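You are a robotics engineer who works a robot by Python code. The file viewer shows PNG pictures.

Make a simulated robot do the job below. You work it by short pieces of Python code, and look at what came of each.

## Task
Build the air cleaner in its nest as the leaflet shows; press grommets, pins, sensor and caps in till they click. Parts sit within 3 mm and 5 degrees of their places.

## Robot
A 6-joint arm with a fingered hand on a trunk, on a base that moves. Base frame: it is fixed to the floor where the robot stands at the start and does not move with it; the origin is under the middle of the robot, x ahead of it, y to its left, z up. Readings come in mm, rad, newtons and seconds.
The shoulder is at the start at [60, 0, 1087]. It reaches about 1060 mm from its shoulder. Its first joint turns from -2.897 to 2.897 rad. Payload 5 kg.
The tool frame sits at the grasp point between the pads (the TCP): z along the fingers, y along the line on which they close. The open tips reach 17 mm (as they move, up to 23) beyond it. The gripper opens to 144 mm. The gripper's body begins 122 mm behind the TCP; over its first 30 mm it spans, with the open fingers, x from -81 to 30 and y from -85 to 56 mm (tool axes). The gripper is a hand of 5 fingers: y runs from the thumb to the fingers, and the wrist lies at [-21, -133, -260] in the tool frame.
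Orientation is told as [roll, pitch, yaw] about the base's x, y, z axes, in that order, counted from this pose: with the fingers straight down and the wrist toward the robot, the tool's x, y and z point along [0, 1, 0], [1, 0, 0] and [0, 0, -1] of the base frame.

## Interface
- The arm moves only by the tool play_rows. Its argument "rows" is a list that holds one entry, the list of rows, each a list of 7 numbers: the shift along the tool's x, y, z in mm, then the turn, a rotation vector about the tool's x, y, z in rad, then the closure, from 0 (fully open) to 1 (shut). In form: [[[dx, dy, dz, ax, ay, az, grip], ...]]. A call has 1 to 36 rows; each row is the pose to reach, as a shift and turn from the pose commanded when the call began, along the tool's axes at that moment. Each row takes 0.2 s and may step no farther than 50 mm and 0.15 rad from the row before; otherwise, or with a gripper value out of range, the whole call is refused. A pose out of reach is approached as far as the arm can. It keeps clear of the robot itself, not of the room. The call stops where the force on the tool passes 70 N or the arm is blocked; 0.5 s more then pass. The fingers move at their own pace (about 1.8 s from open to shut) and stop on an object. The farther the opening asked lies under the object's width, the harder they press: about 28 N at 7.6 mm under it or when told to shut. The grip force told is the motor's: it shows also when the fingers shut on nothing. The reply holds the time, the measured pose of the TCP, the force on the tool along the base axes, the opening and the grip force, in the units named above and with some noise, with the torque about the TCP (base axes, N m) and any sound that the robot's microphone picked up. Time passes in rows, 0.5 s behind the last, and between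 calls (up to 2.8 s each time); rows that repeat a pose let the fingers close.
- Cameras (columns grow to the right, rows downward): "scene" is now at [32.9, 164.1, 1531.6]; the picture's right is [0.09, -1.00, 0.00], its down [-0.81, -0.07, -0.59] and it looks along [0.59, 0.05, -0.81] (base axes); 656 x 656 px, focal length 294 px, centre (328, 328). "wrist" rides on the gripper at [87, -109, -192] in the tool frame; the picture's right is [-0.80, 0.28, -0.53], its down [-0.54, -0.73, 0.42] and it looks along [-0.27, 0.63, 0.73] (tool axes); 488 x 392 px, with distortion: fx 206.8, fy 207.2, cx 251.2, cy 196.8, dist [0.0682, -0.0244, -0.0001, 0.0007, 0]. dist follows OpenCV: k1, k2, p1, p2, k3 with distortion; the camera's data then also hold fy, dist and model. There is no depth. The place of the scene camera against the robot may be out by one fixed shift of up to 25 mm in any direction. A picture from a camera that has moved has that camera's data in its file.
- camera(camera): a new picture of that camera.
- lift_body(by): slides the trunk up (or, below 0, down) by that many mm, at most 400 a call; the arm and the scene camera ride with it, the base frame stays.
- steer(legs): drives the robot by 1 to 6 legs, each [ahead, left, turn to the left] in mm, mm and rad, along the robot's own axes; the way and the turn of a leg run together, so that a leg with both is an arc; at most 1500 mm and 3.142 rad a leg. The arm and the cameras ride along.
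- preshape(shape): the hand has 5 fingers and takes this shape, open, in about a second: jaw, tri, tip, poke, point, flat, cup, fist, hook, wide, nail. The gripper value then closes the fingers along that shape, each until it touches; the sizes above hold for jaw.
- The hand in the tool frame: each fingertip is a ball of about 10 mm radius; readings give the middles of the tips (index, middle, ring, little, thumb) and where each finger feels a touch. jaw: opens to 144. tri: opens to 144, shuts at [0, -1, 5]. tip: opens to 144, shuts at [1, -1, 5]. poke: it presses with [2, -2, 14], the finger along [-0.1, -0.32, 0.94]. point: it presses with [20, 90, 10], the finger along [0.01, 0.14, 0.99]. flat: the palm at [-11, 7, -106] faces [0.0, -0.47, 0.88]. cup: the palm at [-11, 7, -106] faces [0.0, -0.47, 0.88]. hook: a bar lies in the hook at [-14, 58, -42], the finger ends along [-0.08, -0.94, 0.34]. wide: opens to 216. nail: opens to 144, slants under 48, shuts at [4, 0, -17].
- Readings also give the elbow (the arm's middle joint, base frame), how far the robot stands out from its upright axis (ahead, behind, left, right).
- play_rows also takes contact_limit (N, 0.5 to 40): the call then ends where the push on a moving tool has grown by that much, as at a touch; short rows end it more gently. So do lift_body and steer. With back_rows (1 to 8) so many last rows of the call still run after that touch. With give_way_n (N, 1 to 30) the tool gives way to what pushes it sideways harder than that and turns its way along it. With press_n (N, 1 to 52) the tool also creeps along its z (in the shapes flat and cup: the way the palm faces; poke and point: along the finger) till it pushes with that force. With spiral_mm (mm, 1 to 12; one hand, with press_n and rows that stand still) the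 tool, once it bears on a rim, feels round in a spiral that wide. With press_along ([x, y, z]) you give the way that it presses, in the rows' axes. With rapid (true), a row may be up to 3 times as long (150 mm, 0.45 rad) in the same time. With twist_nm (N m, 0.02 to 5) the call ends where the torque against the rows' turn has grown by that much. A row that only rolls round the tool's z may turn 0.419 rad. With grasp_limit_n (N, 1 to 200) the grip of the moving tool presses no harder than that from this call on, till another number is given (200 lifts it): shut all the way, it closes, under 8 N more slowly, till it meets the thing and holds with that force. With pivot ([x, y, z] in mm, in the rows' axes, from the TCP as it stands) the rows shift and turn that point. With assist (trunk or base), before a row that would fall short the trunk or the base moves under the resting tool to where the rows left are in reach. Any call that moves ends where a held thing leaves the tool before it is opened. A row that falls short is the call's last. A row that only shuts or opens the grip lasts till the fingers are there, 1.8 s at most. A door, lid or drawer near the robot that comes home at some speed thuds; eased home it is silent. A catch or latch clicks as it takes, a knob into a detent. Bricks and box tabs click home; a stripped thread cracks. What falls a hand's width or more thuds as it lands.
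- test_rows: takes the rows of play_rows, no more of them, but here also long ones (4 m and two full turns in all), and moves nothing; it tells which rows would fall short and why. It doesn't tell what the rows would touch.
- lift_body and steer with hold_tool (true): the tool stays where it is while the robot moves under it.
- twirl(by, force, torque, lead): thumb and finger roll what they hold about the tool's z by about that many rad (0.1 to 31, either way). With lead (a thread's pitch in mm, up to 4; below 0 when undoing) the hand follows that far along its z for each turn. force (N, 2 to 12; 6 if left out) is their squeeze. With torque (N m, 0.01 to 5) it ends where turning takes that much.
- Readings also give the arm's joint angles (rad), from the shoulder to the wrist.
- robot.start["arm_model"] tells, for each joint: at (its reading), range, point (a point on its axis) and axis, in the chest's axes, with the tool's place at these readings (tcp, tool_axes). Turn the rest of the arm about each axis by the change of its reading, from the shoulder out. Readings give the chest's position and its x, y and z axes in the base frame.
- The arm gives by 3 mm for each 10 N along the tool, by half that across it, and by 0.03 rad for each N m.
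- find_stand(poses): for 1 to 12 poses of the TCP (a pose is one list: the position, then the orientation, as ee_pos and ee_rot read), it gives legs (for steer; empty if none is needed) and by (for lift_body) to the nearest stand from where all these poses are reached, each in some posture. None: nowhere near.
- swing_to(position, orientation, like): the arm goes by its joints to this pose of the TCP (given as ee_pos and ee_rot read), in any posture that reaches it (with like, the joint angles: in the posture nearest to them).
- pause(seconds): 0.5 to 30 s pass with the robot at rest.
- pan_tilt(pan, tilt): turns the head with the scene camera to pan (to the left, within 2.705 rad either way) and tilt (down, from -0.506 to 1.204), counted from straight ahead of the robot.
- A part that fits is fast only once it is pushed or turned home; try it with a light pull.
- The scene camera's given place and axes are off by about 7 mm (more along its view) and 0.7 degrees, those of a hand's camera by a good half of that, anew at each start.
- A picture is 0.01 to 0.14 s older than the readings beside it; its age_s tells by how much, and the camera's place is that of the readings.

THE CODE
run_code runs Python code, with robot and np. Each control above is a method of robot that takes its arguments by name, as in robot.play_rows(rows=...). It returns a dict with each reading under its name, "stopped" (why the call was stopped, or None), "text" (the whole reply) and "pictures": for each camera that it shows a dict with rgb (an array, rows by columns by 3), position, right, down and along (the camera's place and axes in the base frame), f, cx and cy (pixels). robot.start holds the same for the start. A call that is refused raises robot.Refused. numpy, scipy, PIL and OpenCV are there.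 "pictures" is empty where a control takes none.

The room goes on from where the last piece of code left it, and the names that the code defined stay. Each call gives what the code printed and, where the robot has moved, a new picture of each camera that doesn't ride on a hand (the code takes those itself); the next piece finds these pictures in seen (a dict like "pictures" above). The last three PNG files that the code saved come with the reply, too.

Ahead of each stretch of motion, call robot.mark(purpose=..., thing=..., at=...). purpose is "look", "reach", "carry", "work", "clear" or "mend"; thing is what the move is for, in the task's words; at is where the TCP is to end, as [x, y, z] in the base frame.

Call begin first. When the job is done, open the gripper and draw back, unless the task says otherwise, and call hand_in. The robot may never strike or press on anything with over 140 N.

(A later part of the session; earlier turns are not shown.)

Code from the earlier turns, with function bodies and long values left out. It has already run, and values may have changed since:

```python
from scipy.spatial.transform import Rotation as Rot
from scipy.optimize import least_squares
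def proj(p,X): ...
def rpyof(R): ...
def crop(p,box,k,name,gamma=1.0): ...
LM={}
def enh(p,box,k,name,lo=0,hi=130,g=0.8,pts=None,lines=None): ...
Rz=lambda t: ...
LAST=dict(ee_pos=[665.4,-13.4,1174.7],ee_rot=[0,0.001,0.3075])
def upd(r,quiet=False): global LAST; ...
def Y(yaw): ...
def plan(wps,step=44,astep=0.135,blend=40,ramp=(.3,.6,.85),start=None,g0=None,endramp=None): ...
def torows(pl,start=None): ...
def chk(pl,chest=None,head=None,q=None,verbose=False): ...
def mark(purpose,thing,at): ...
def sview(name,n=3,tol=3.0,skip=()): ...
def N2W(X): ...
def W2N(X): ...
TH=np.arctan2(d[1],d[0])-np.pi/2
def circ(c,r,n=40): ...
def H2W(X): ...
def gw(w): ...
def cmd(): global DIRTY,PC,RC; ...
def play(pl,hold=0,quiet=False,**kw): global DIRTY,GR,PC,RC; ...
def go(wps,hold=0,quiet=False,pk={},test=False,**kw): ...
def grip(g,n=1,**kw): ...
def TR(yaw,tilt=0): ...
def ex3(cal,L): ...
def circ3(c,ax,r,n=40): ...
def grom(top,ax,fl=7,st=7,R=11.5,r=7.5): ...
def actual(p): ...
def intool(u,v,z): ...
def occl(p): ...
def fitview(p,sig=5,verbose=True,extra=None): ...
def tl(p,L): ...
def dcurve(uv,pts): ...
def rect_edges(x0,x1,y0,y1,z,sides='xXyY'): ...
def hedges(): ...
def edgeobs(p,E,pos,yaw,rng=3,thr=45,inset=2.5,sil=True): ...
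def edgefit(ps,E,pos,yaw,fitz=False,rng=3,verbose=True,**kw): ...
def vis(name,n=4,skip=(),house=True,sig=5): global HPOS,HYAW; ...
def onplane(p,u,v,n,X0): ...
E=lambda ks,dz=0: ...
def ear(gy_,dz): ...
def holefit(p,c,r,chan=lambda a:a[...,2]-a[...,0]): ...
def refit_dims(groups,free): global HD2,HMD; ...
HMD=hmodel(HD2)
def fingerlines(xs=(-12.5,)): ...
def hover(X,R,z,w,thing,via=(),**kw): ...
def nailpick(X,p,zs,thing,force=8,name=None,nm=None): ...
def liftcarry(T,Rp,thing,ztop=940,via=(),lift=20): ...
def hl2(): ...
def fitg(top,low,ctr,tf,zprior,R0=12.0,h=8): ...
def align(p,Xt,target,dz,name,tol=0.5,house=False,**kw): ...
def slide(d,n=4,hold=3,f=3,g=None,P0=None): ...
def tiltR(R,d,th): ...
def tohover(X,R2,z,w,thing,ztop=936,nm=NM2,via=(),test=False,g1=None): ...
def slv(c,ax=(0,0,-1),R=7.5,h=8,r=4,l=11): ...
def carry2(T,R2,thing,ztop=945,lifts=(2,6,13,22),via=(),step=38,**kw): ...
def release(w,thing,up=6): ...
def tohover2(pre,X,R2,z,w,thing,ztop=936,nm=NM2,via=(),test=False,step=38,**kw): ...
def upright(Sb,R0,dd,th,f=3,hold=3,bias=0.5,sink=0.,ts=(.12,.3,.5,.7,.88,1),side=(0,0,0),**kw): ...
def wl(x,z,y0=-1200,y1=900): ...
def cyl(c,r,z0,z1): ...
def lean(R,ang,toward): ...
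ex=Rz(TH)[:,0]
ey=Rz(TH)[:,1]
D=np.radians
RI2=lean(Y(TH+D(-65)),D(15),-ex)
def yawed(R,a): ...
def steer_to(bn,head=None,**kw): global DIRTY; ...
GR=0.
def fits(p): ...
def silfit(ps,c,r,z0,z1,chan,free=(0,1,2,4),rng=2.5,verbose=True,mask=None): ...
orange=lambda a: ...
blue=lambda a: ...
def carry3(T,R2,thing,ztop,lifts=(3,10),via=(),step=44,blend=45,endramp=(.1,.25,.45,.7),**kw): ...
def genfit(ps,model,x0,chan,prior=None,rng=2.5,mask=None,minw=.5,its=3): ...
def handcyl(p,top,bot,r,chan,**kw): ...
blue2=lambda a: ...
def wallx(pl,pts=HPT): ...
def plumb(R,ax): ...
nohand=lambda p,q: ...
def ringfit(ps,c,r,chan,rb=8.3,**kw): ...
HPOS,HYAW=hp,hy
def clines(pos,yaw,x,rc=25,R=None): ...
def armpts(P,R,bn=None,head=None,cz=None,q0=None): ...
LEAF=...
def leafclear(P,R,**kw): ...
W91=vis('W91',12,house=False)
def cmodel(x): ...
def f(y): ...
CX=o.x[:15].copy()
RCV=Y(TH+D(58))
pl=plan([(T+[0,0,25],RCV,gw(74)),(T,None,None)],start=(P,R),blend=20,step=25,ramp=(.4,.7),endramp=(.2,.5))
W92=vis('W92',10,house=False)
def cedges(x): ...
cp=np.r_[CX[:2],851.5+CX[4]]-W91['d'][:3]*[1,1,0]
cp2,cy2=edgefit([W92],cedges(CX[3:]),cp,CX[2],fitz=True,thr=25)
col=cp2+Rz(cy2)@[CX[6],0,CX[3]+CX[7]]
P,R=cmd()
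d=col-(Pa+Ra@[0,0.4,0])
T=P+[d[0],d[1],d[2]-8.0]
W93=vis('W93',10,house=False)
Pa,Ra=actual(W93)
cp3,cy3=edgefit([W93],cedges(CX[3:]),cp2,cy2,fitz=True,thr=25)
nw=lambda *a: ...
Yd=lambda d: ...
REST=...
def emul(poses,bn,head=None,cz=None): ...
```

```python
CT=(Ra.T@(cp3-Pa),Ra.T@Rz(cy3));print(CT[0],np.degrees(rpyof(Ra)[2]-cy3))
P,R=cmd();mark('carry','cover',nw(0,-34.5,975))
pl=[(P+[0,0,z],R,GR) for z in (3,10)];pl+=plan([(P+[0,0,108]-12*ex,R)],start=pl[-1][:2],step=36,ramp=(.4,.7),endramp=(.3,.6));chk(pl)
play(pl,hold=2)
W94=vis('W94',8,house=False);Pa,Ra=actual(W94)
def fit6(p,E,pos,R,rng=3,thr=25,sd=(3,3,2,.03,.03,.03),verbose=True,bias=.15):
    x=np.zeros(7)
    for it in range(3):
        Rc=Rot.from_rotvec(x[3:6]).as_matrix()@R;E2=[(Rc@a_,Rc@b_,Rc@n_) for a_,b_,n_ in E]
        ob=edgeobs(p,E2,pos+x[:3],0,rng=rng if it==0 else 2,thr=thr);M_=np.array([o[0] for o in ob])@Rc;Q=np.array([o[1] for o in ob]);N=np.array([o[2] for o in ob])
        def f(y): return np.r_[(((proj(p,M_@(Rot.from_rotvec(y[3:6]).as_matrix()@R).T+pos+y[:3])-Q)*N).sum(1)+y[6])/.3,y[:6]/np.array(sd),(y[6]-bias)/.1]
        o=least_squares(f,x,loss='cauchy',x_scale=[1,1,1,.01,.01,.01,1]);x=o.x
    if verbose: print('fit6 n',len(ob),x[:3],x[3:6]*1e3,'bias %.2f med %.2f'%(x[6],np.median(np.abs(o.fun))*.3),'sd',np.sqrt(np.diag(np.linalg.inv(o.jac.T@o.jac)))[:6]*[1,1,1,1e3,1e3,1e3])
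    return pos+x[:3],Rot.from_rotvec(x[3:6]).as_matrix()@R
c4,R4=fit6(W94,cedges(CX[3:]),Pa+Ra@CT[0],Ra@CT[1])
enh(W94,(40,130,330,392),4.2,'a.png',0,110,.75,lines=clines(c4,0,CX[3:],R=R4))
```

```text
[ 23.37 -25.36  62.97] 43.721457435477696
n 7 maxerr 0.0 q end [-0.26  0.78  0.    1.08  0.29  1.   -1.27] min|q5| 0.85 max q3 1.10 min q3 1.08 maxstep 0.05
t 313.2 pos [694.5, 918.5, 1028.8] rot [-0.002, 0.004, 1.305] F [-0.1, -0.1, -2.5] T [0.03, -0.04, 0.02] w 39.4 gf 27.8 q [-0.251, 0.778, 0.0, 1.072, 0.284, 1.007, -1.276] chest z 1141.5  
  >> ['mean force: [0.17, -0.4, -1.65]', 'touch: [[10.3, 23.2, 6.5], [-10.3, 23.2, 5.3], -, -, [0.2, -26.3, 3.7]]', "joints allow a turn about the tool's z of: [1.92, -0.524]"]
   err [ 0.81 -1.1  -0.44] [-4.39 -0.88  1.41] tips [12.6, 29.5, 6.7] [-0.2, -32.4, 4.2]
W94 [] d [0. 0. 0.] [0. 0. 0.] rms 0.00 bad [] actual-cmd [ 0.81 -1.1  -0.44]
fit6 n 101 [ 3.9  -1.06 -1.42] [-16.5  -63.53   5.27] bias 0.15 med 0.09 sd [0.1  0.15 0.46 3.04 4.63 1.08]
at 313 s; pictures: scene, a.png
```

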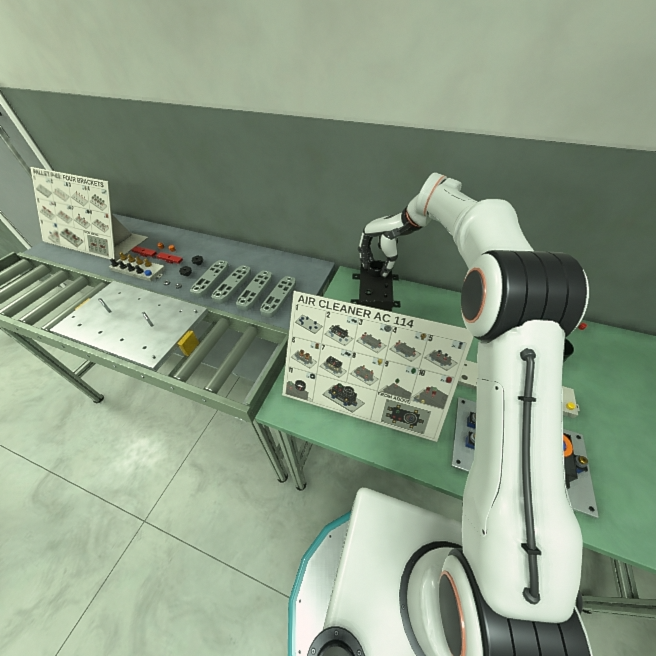

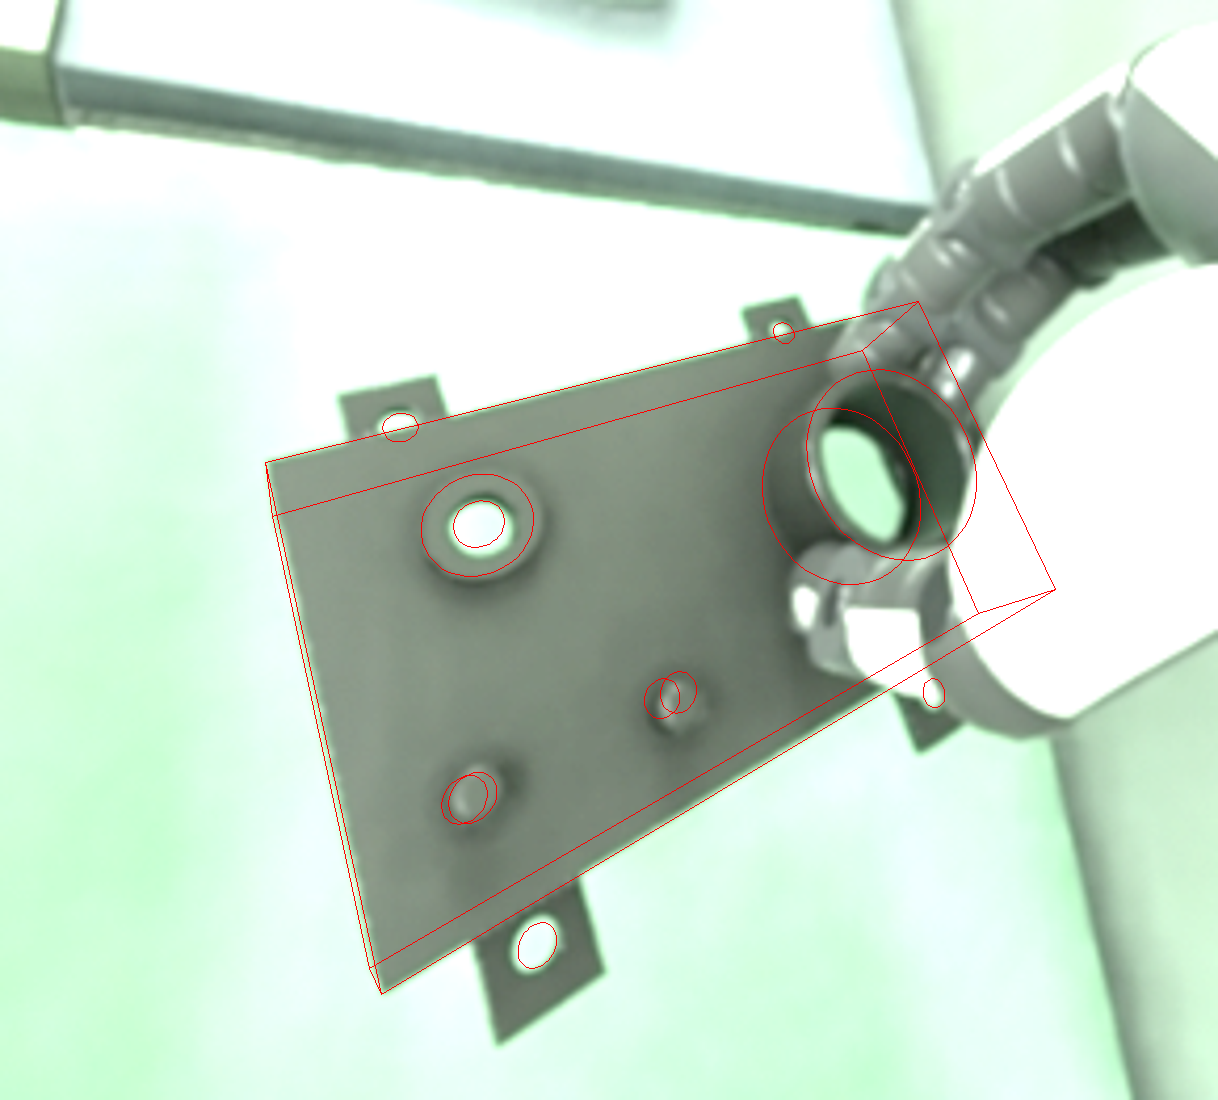

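```python
CT=(Ra.T@(c4-Pa),Ra.T@R4)
steer_to((-420,-250),head=0.31)
W95=vis('W95',8,house=False);Pa,Ra=actual(W95)
c5,R5=fit6(W95,cedges(CX[3:]),Pa+Ra@CT[0],Ra@CT[1]);print(W2N(Pa),LAST['fingertips'])
enh(W95,(0,0,488,392),2.4,'a.png',0,200,.75,lines=clines(c5,0,CX[3:],R=R5))
```

```text
t 315.8 pos [808.3, 524.4, 1027.8] rot [-0.002, 0.002, 1.294] F [0.1, 0.6, -2.9] T [0.02, -0.06, 0.0] w 39.2 gf 28.2 q [-0.253, 0.78, 0.0, 1.072, 0.286, 1.005, -1.274] chest z 1142.8  
  >> ['touch: [[9.6, 23.1, 5.5], [-8.8, 22.6, 4.9], -, -, [0.6, -25.2, 3.6]]']
[156.2, 7.7, 0.31] [-423.35 -249.07    0.  ]
W95 ['H1L', 'H1R', 'H2L'] d [-0.56  0.04 -0.35] [0.32 0.13 0.17] rms 0.18 bad [] actual-cmd [-0.5   0.43 -0.29]
fit6 n 100 [ 0.21 -0.1  -0.03] [ -3.01  -6.53 -10.11] bias 0.15 med 0.09 sd [0.1  0.13 0.46 2.83 4.06 1.05]
[ 349.15   58.78 1027.45] [[12.0, 28.5, 6.2], [-12.9, 29.7, 4.8], [-35.3, -6.3, -92.5], [-52.3, -7.6, -99.6], [0.2, -33.6, 3.9]]
at 316 s; pictures: scene, a.png
```

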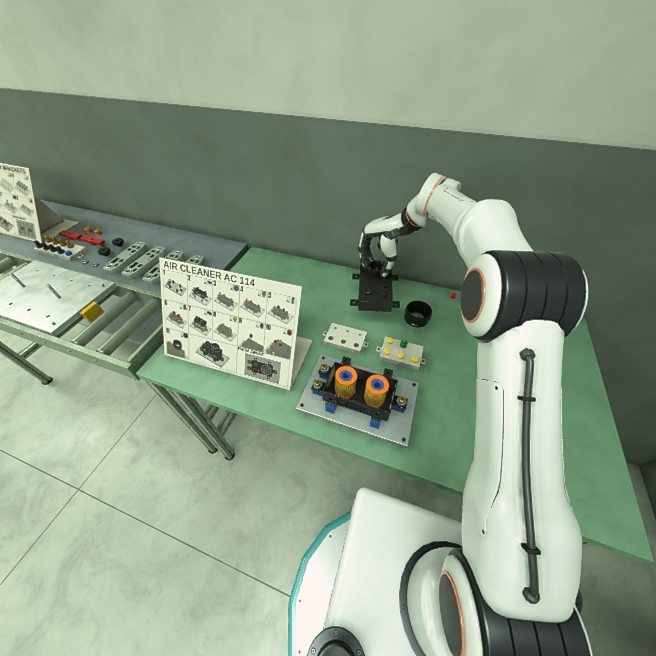

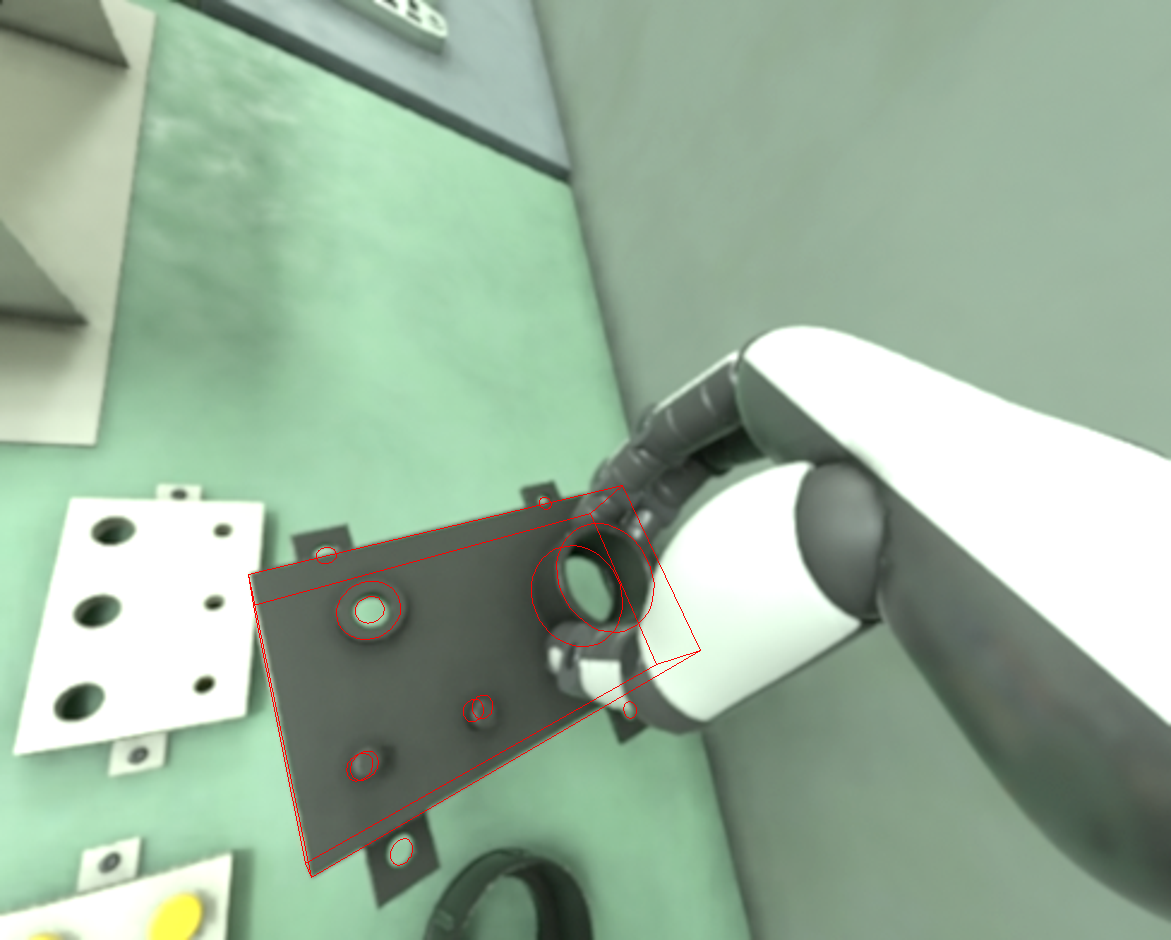

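```python
CT=(Ra.T@(c5-Pa),Ra.T@R5)
S16=sview('S16',6,skip=['C1','C2']);fits(S16);print(edgefit([S16],hedges(),HPOS,HYAW))
def tool_for_cover(pos,Rc): Rt=Rc@CT[1].T;return pos-Rt@CT[0],Rt
T,Rt=tool_for_cover(HPOS+[0,0,14],Rz(HYAW+np.pi));print(W2N(T),rpyof(Rt))
P,R=cmd()
pl=plan([(np.r_[T[:2],1040],Rt),(T,None)],start=(P,R),blend=22,step=40,astep=.12,ramp=(.3,.6,.85),endramp=(.12,.25,.45,.7));chk(pl)
t=robot.test_rows(rows=[torows(pl,cmd())])['text'].split('\n')[0];print(t)
cor=np.array([[u,v,-5.] for u in (-90,90) for v in (-76,76)])
for P_,R_,g in pl:
    Cn=W2N((cor@CT[1].T+CT[0])@R_.T+P_);print(W2N(P_).round(),Cn[:,2].min().round(),np.round(leafclear(P_,R_)[2:]),np.linalg.norm(Cn[:,None]-LEAF[None],axis=2).min().round())
```

```text
S16 ['NFL', 'NFR', 'NNL', 'NNR', 'H1L', 'H1R', 'H2L', 'H2R', 'P1', 'P2', 'P3', 'P4']
['NFL', 'NFR', 'NNL', 'NNR', 'H1L', 'H1R', 'H2L', 'H2R', 'P1', 'P2', 'P3', 'P4'] [ 0.19  0.16 -0.16  0.    0.   -0.  ] rms 0.06940028444867223
edgefit n [115] nest [ -0.15   0.73 910.8 ] yaw 0.3 bias -0.07 med 0.10 sd [0.23 0.15 0.02]
(array([489.83, 368.52, 910.8 ]), np.float64(1.8623783877898556))
[  1.26 -34.43 987.61] [ 0.07  0.   -0.51]
n 20 maxerr 0.0 q end [-0.84  0.01  0.    2.31 -1.12  1.17  1.88] min|q5| 0.41 max q3 2.31 min q3 1.13 maxstep 0.37
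every row is in reach
[ 343.   56. 1028.] 950.0 [492. 353. 196.] 123.0
[ 329.   53. 1028.] 951.0 [510. 347. 185.] 112.0
[ 310.   48. 1029.] 952.0 [534. 335. 171.] 98.0
[ 287.   42. 1030.] 953.0 [558. 321. 157.] 83.0
[ 264.   35. 1031.] 954.0 [577. 310. 145.] 70.0
[ 241.   29. 1032.] 956.0 [593. 301. 137.] 60.0
[ 218.   23. 1032.] 957.0 [604. 294. 131.] 53.0
[ 196.   17. 1033.] 959.0 [604. 290. 128.] 48.0
[ 173.   11. 1034.] 960.0 [604. 289. 127.] 46.0
[ 150.    5. 1035.] 962.0 [604. 290. 128.] 47.0
[ 127.   -1. 1036.] 964.0 [604. 292. 130.] 51.0
[ 104.   -7. 1036.] 965.0 [604. 296. 134.] 57.0
[  82.  -13. 1037.] 967.0 [604. 301. 139.] 65.0
[  59.  -19. 1038.] 968.0 [604. 307. 144.] 76.0
[  36.  -25. 1039.] 970.0 [604. 314. 150.] 88.0
[  13.  -31. 1038.] 970.0 [604. 320. 157.] 102.0
[   1.  -34. 1020.] 952.0 [604. 314. 150.] 112.0
[   1.  -34. 1002.] 934.0 [604. 306. 141.] 113.0
[  1. -34. 992.] 925.0 [604. 301. 136.] 114.0
[  1. -34. 988.] 920.0 [604. 299. 134.] 114.0
at 316 s; pictures: scene
```

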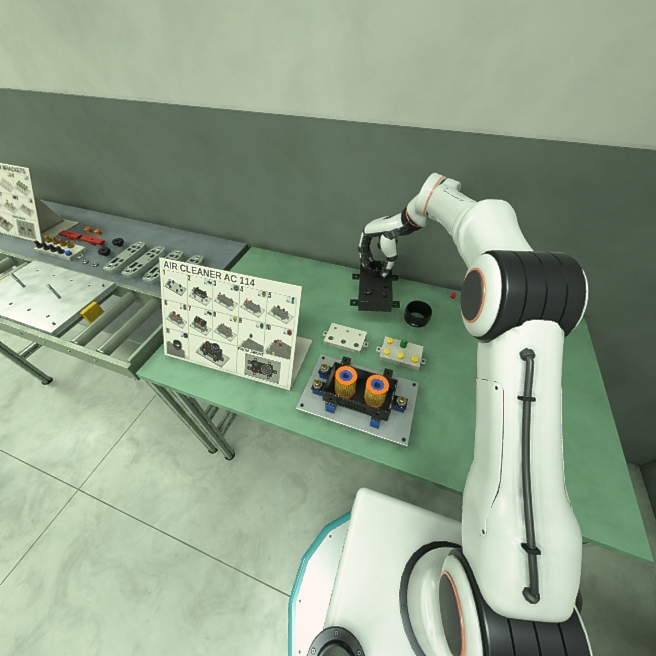

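```python
Rm=R@Rot.from_rotvec(Rot.from_matrix(R.T@Rt).as_rotvec()*.5).as_matrix()
pl=plan([(nw(175,-15,1036),Rm),(np.r_[T[:2],1040],Rt),(T,None)],start=(P,R),blend=[80,22],step=40,astep=.12,ramp=(.3,.6,.85),endramp=(.12,.25,.45,.7));chk(pl)
mark('carry','cover',T-[0,0,14]);play(pl,hold=2)
W96=vis('W96',8,house=False);Pa,Ra=actual(W96)
c6,R6=fit6(W96,cedges(CX[3:]),Pa+Ra@CT[0],Ra@CT[1])
def coverr(c,Rc): print('cover-housing',Rz(-TH)@(c-HPOS),'rot',Rz(-TH)@Rot.from_matrix(Rc@Rz(HYAW+np.pi).T).as_rotvec()*1e3)
coverr(c6,R6)
enh(W96,(40,130,330,392),4.2,'a.png',0,160,.75,lines=clines(c6,0,CX[3:],R=R6)+[circ(H2W(HMD[k])[0]+[0,0,16],7.5) for k in ('gL','gR','gN')])
S17=sview('S17',6,skip=['C1','C2']);fits(S17)
enh(S17,(290,330,440,450),7,'b.png',0,200,.75,lines=clines(c6,0,CX[3:],R=R6))
```

```text
n 20 maxerr 0.0 q end [-0.84  0.01  0.    2.31 -1.12  1.17  1.88] min|q5| 0.41 max q3 2.31 min q3 1.13 maxstep 0.37
t 320.9 pos [500.3, 335.4, 987.7] rot [0.069, 0.001, -0.508] F [-0.1, -0.5, -1.6] T [-0.06, -0.04, 0.02] w 39.1 gf 28.3 q [-0.843, 0.012, 0.0, 2.306, -1.124, 1.169, 1.878] chest z 1141.5  
  >> ['mean force: [-0.02, -0.33, -1.82]', 'touch: [[7.9, 22.2, 6.2], [-9.1, 21.9, 5.5], -, -, [-0.3, -26.0, 3.9]]', "joints allow a turn about the tool's z of: [2.443, -0.698]"]
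   err [-0.97  0.15  0.09] [-3.75 -0.11  3.19] tips [12.0, 28.5, 6.2] [0.2, -33.6, 3.9]
W96 ['NFL', 'H1L', 'H1R', 'H2L', 'P1', 'P2', 'P3', 'P4'] d [ 0.79  1.13 -0.56] [ 2.44  0.35 -0.15] rms 0.15 bad [] actual-cmd [-0.19  1.29 -0.47]
fit6 n 87 [-0.38 -0.26 -0.1 ] [-10.41   8.15  -3.6 ] bias 0.11 med 0.08 sd [0.13 0.12 0.52 3.81 2.74 1.22]
cover-housing [-0.32  1.05 13.38] rot [-9.02 10.06 -0.2 ]
S17 ['NFR', 'NNL', 'NNR']
['NFR', 'NNL', 'NNR'] [-0.36  0.01  0.86 -0.   -0.    0.  ] rms 0.5094823141198552
at 321 s; pictures: scene, a.png, b.png
```

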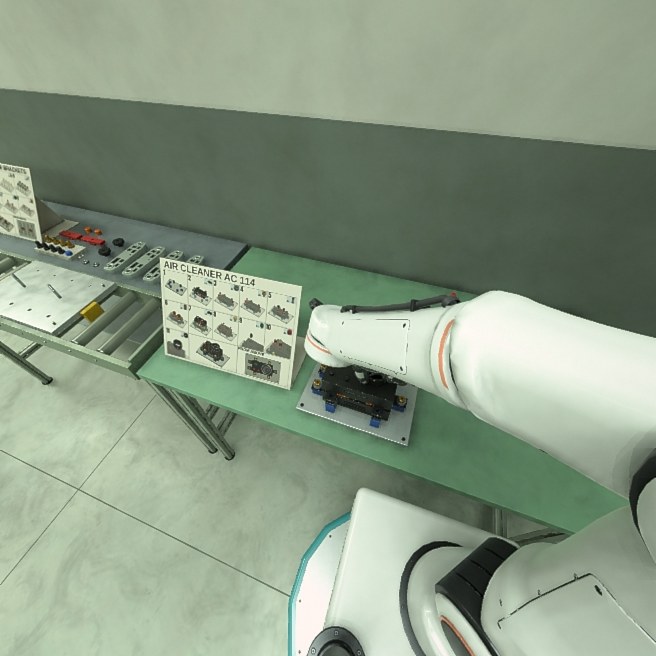

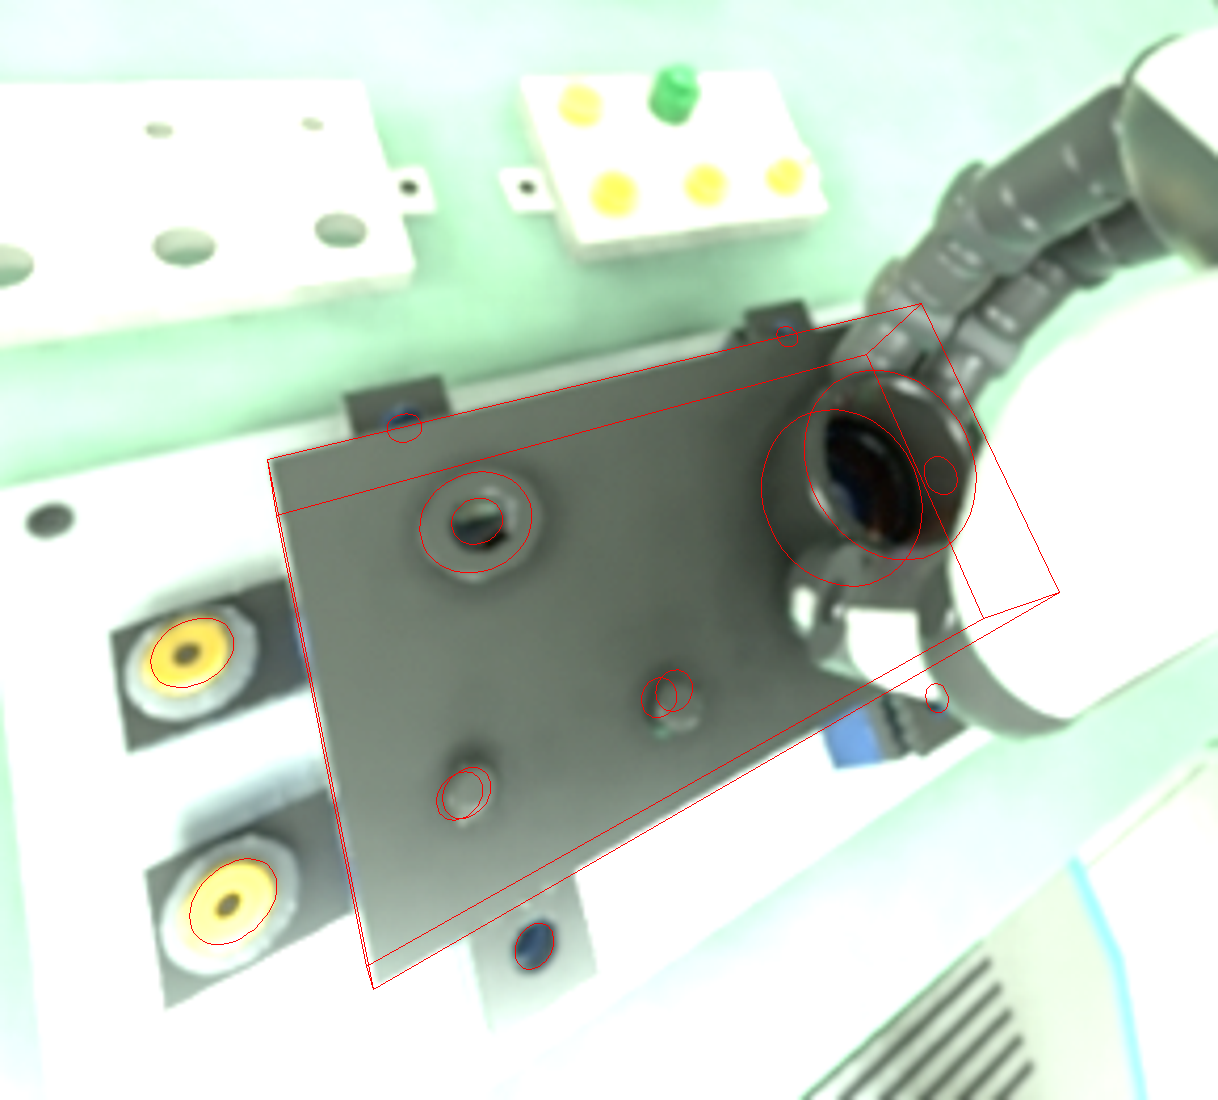

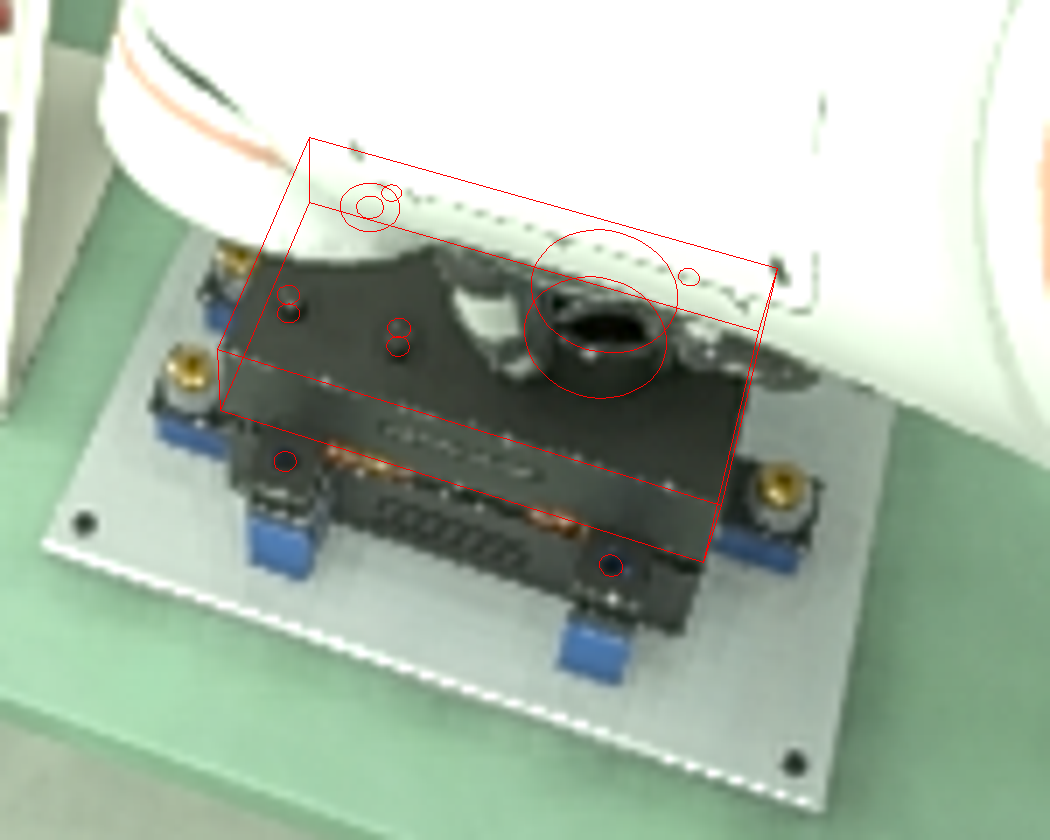

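```python
P,R=cmd();Rn=Rot.from_rotvec(Rz(TH)@[.007,-.007,0]).as_matrix()@R;S_=P+R@CT[0]
pl=[(S_-[0,0,z]+ey*-0.2-Rn@CT[0],Rn,GR) for z in (2,4.5,6.5,8.5,10.5,12.5,14.5,16)]
mark('carry','cover',P-[0,0,13.5]);play(pl,hold=1,contact_limit=6)
W97=vis('W97',8,house=False);Pa,Ra=actual(W97)
c7,R7=fit6(W97,cedges(CX[3:]),Pa+Ra@CT[0],Ra@CT[1]);coverr(c7,R7)
enh(W97,(40,130,330,392),4.2,'a.png',0,160,.75,lines=clines(c7,0,CX[3:],R=R7)+[circ(H2W(HMD[k])[0]+[0,0,16],7.5) for k in ('gL','gR','gN')])
S18=sview('S18',8,skip=['C1','C2','NFR'])
enh(S18,(290,350,440,450),8,'b.png',0,140,.75)
```

```text
t 323.1 pos [499.8, 335.3, 977.5] rot [0.078, 0.001, -0.507] F [-0.5, -0.2, 0.2] T [-0.11, -0.01, -0.04] w 39.1 gf 28.2 q [-0.84, 0.024, 0.0, 2.325, -1.129, 1.134, 1.922] chest z 1141.5 STOP stopped in row 8: the force on the tool changed by as much as was asked; the commanded pose now lies on the row's line, as far along as the tool got
  >> ['touch: [[8.6, 22.9, 6.1], [-9.0, 23.1, 7.1], -, -, [-0.6, -25.7, 3.8]]', "joints allow a turn about the tool's z of: [2.443, -0.698]", "stopped in row 8: the force on the tool changed by as much as was asked; the commanded pose now lies on the row's line, as far along as the tool got"]
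   err [-1.24  0.79  6.13] [-4.62  0.18  4.16] tips [12.0, 28.5, 6.2] [0.2, -33.6, 3.9]
W97 ['NFL', 'H1R', 'H2L', 'P1', 'P2', 'P3', 'P4'] d [ 1.29  0.11 -0.98] [ 0.93  0.07 -1.87] rms 0.14 bad [] actual-cmd [-0.17  1.    0.48]
fit6 n 84 [-0.64 -0.38 -0.1 ] [-8.74 11.36 -1.93] bias 0.12 med 0.06 sd [0.12 0.12 0.5  3.59 2.71 1.18]
cover-housing [-0.54  0.28  2.95] rot [-1.02  7.75 -0.56]
S18 ['NFL', 'NNL', 'NNR']
at 323 s; pictures: scene, a.png, b.png
```

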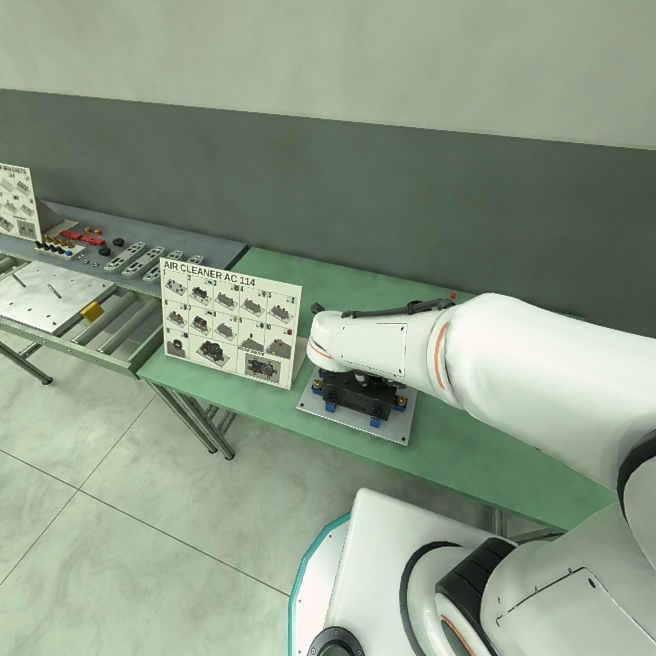

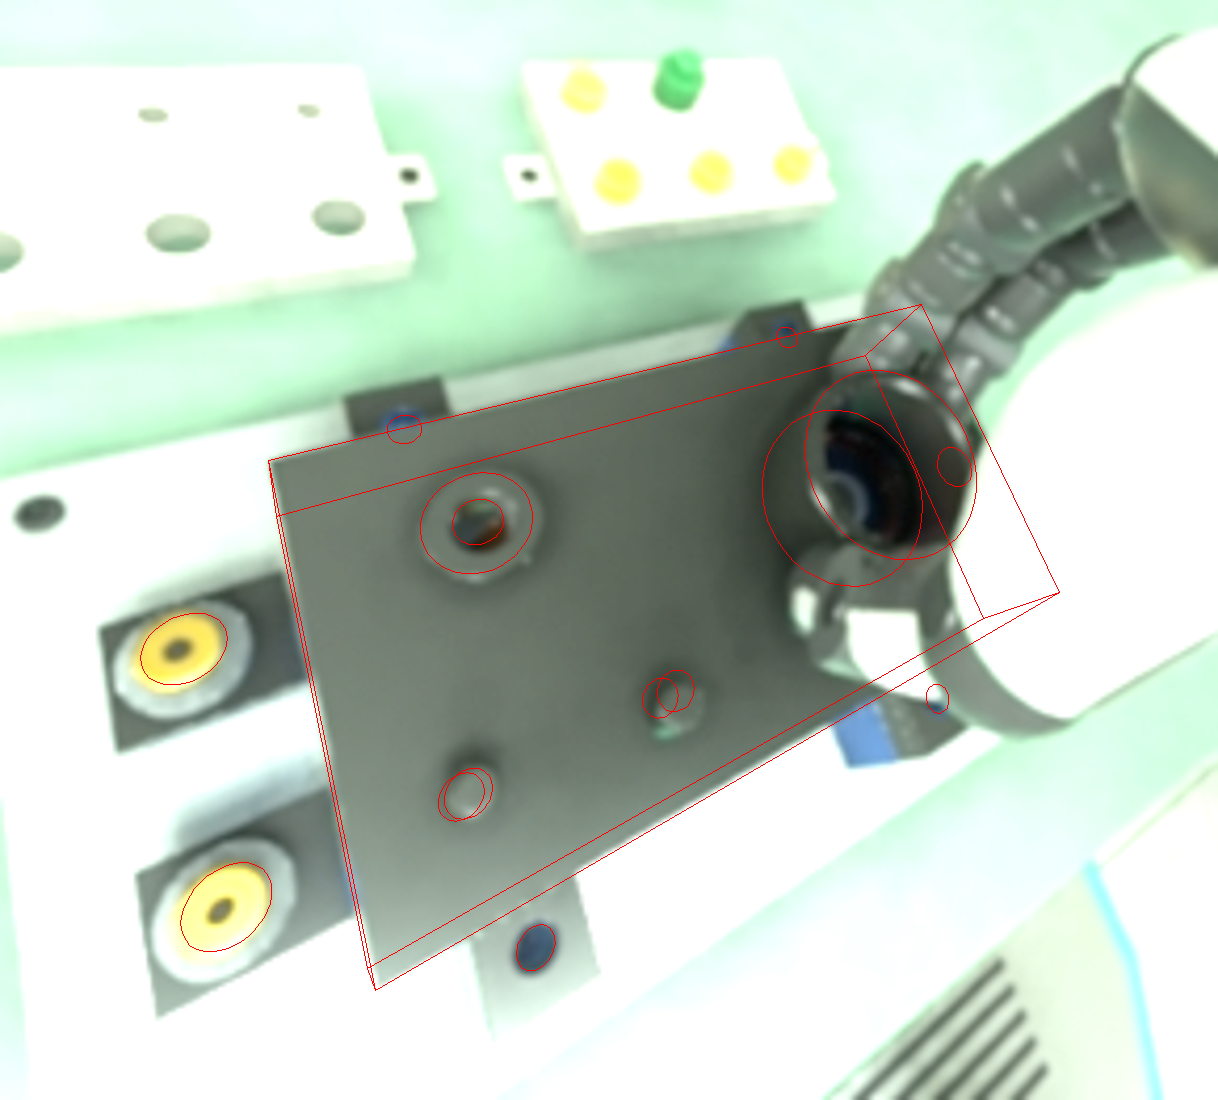

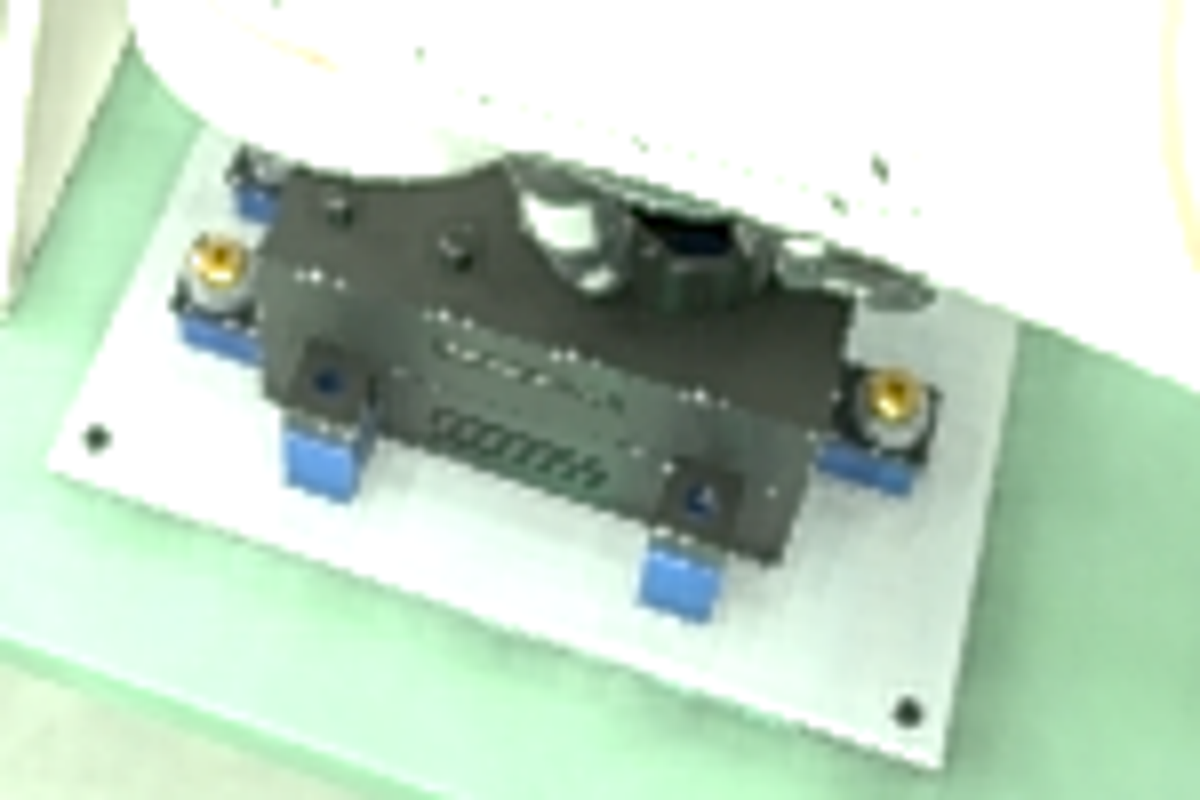

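```python
P,R=cmd();mark('work','cover',P-[0,0,2])
play([(P-[0,0,2],R,GR)]*6,press_n=14,press_along=list(R.T@[0,0,-1]))
W98=vis('W98',8,house=False);Pa,Ra=actual(W98)
c7,R7=fit6(W98,cedges(CX[3:]),Pa+Ra@CT[0],Ra@CT[1]);coverr(c7,R7)
S18=sview('S18',8,skip=['C1','C2','NFR'])
enh(S18,(290,350,440,450),8,'b.png',0,140,.75)
```

```text
t 324.4 pos [500.6, 335.0, 975.9] rot [0.081, 0.002, -0.507] F [-0.3, -0.2, 11.1] T [-0.1, 0.01, -0.04] w 39.3 gf 27.6 q [-0.84, 0.026, 0.0, 2.325, -1.133, 1.129, 1.929] chest z 1141.6  
  >> ['mean force: [-0.64, -1.07, 12.07]', 'touch: [[7.9, 22.8, 6.1], [-8.9, 22.8, 4.8], -, -, [0.5, -25.9, 3.7]]', "joints allow a turn about the tool's z of: [2.443, -0.698]"]
   err [-0.66  0.59  1.85] [-1.49 -0.38  4.14] tips [12.0, 28.5, 6.2] [0.2, -33.6, 3.9]
W98 ['NFL', 'H1R', 'H2L', 'P1', 'P2', 'P3', 'P4'] d [ 0.78  0.43 -0.02] [ 0.91 -0.03 -1.83] rms 0.12 bad [] actual-cmd [0.62 1.11 5.53]
fit6 n 84 [-0.81 -0.56  0.24] [-10.32  12.82  -2.16] bias 0.15 med 0.07 sd [0.12 0.12 0.45 3.54 2.75 1.16]
cover-housing [-0.37  0.27  2.75] rot [ 0.69  7.61 -0.1 ]
S18 ['NFL', 'NNL', 'NNR']
at 324 s; pictures: scene, b.png
```

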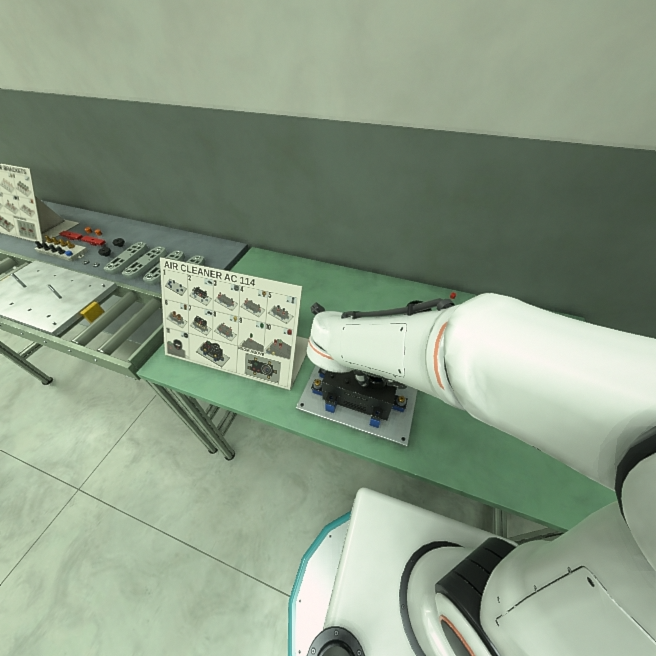

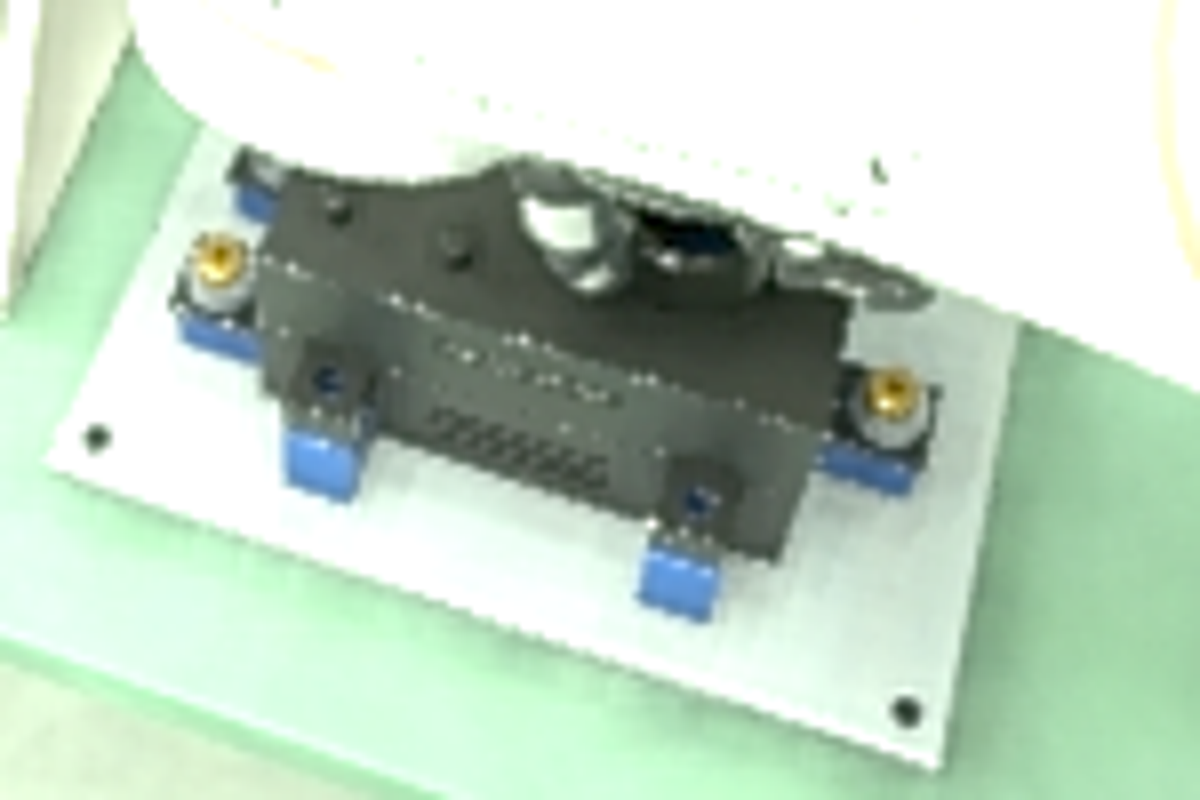

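```python
P,R=cmd();Pm=np.array(LAST['ee_pos']);P=np.r_[P[:2],Pm[2]]
mark('clear','cover',P+[0,0,20])
play([(P,R,gw(60)),(P,R,gw(68)),(P+[0,0,5],R,gw(68)),(P+[0,0,18],R,gw(68))],quiet=True)
def pinR(phi,l=4): R_=Yd(phi);return lean(R_,D(l),-R_[:,0])
RP2=pinR(-45);X=LM['P2'];T=np.r_[(X-RP2@np.array([4.6,-2,-15]))[:2],1100]
mark('reach','pin',np.r_[T[:2],861])
go([(P+[0,0,70]+15*ex,R,gw(90)),(T,RP2,0.)],pk=dict(blend=45,ramp=(.6,.85)),quiet=True)
r=robot.preshape(shape='nail');upd(r,True);GR=0.;DIRTY=True
r=robot.lift_body(by=-172);upd(r);DIRTY=True
W99=vis('W99',8,house=False);Pa,Ra=actual(W99)
S19=sview('S19',8,skip=['C1','C2']);fits(S19)
crop(W99,(0,0,488,392),2.4,'a.png',.8)
enh(S19,(300,300,470,420),7,'b.png',0,200,.75)
```

```text
t 332.2 pos [665.7, 330.2, 928.0] rot [0.068, 0.0, -0.498] F [-0.1, 0.8, -0.5] T [-0.02, 0.0, -0.01] w 134.1 gf 0.0 q [-0.504, 0.082, 0.0, 1.913, -1.056, 1.208, 1.354] chest z 970.3  
W99 ['H1R', 'H2L', 'P1', 'P2', 'P4'] d [-0.53  2.36 -0.32] [ 0.33 -0.16  0.  ] rms 0.14 bad [] actual-cmd [0.75 1.22 0.66]
S19 ['NFL', 'NFR', 'NNL', 'NNR', 'H1L', 'H1R', 'H2R', 'P1', 'P2', 'P3']
['NFL', 'NFR', 'NNL', 'NNR', 'H1L', 'H1R', 'H2R', 'P1', 'P2', 'P3'] [ 0.14  0.21 -0.2   0.    0.    0.  ] rms 0.3259187589935016
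at 344 s; pictures: scene, a.png, b.png
```

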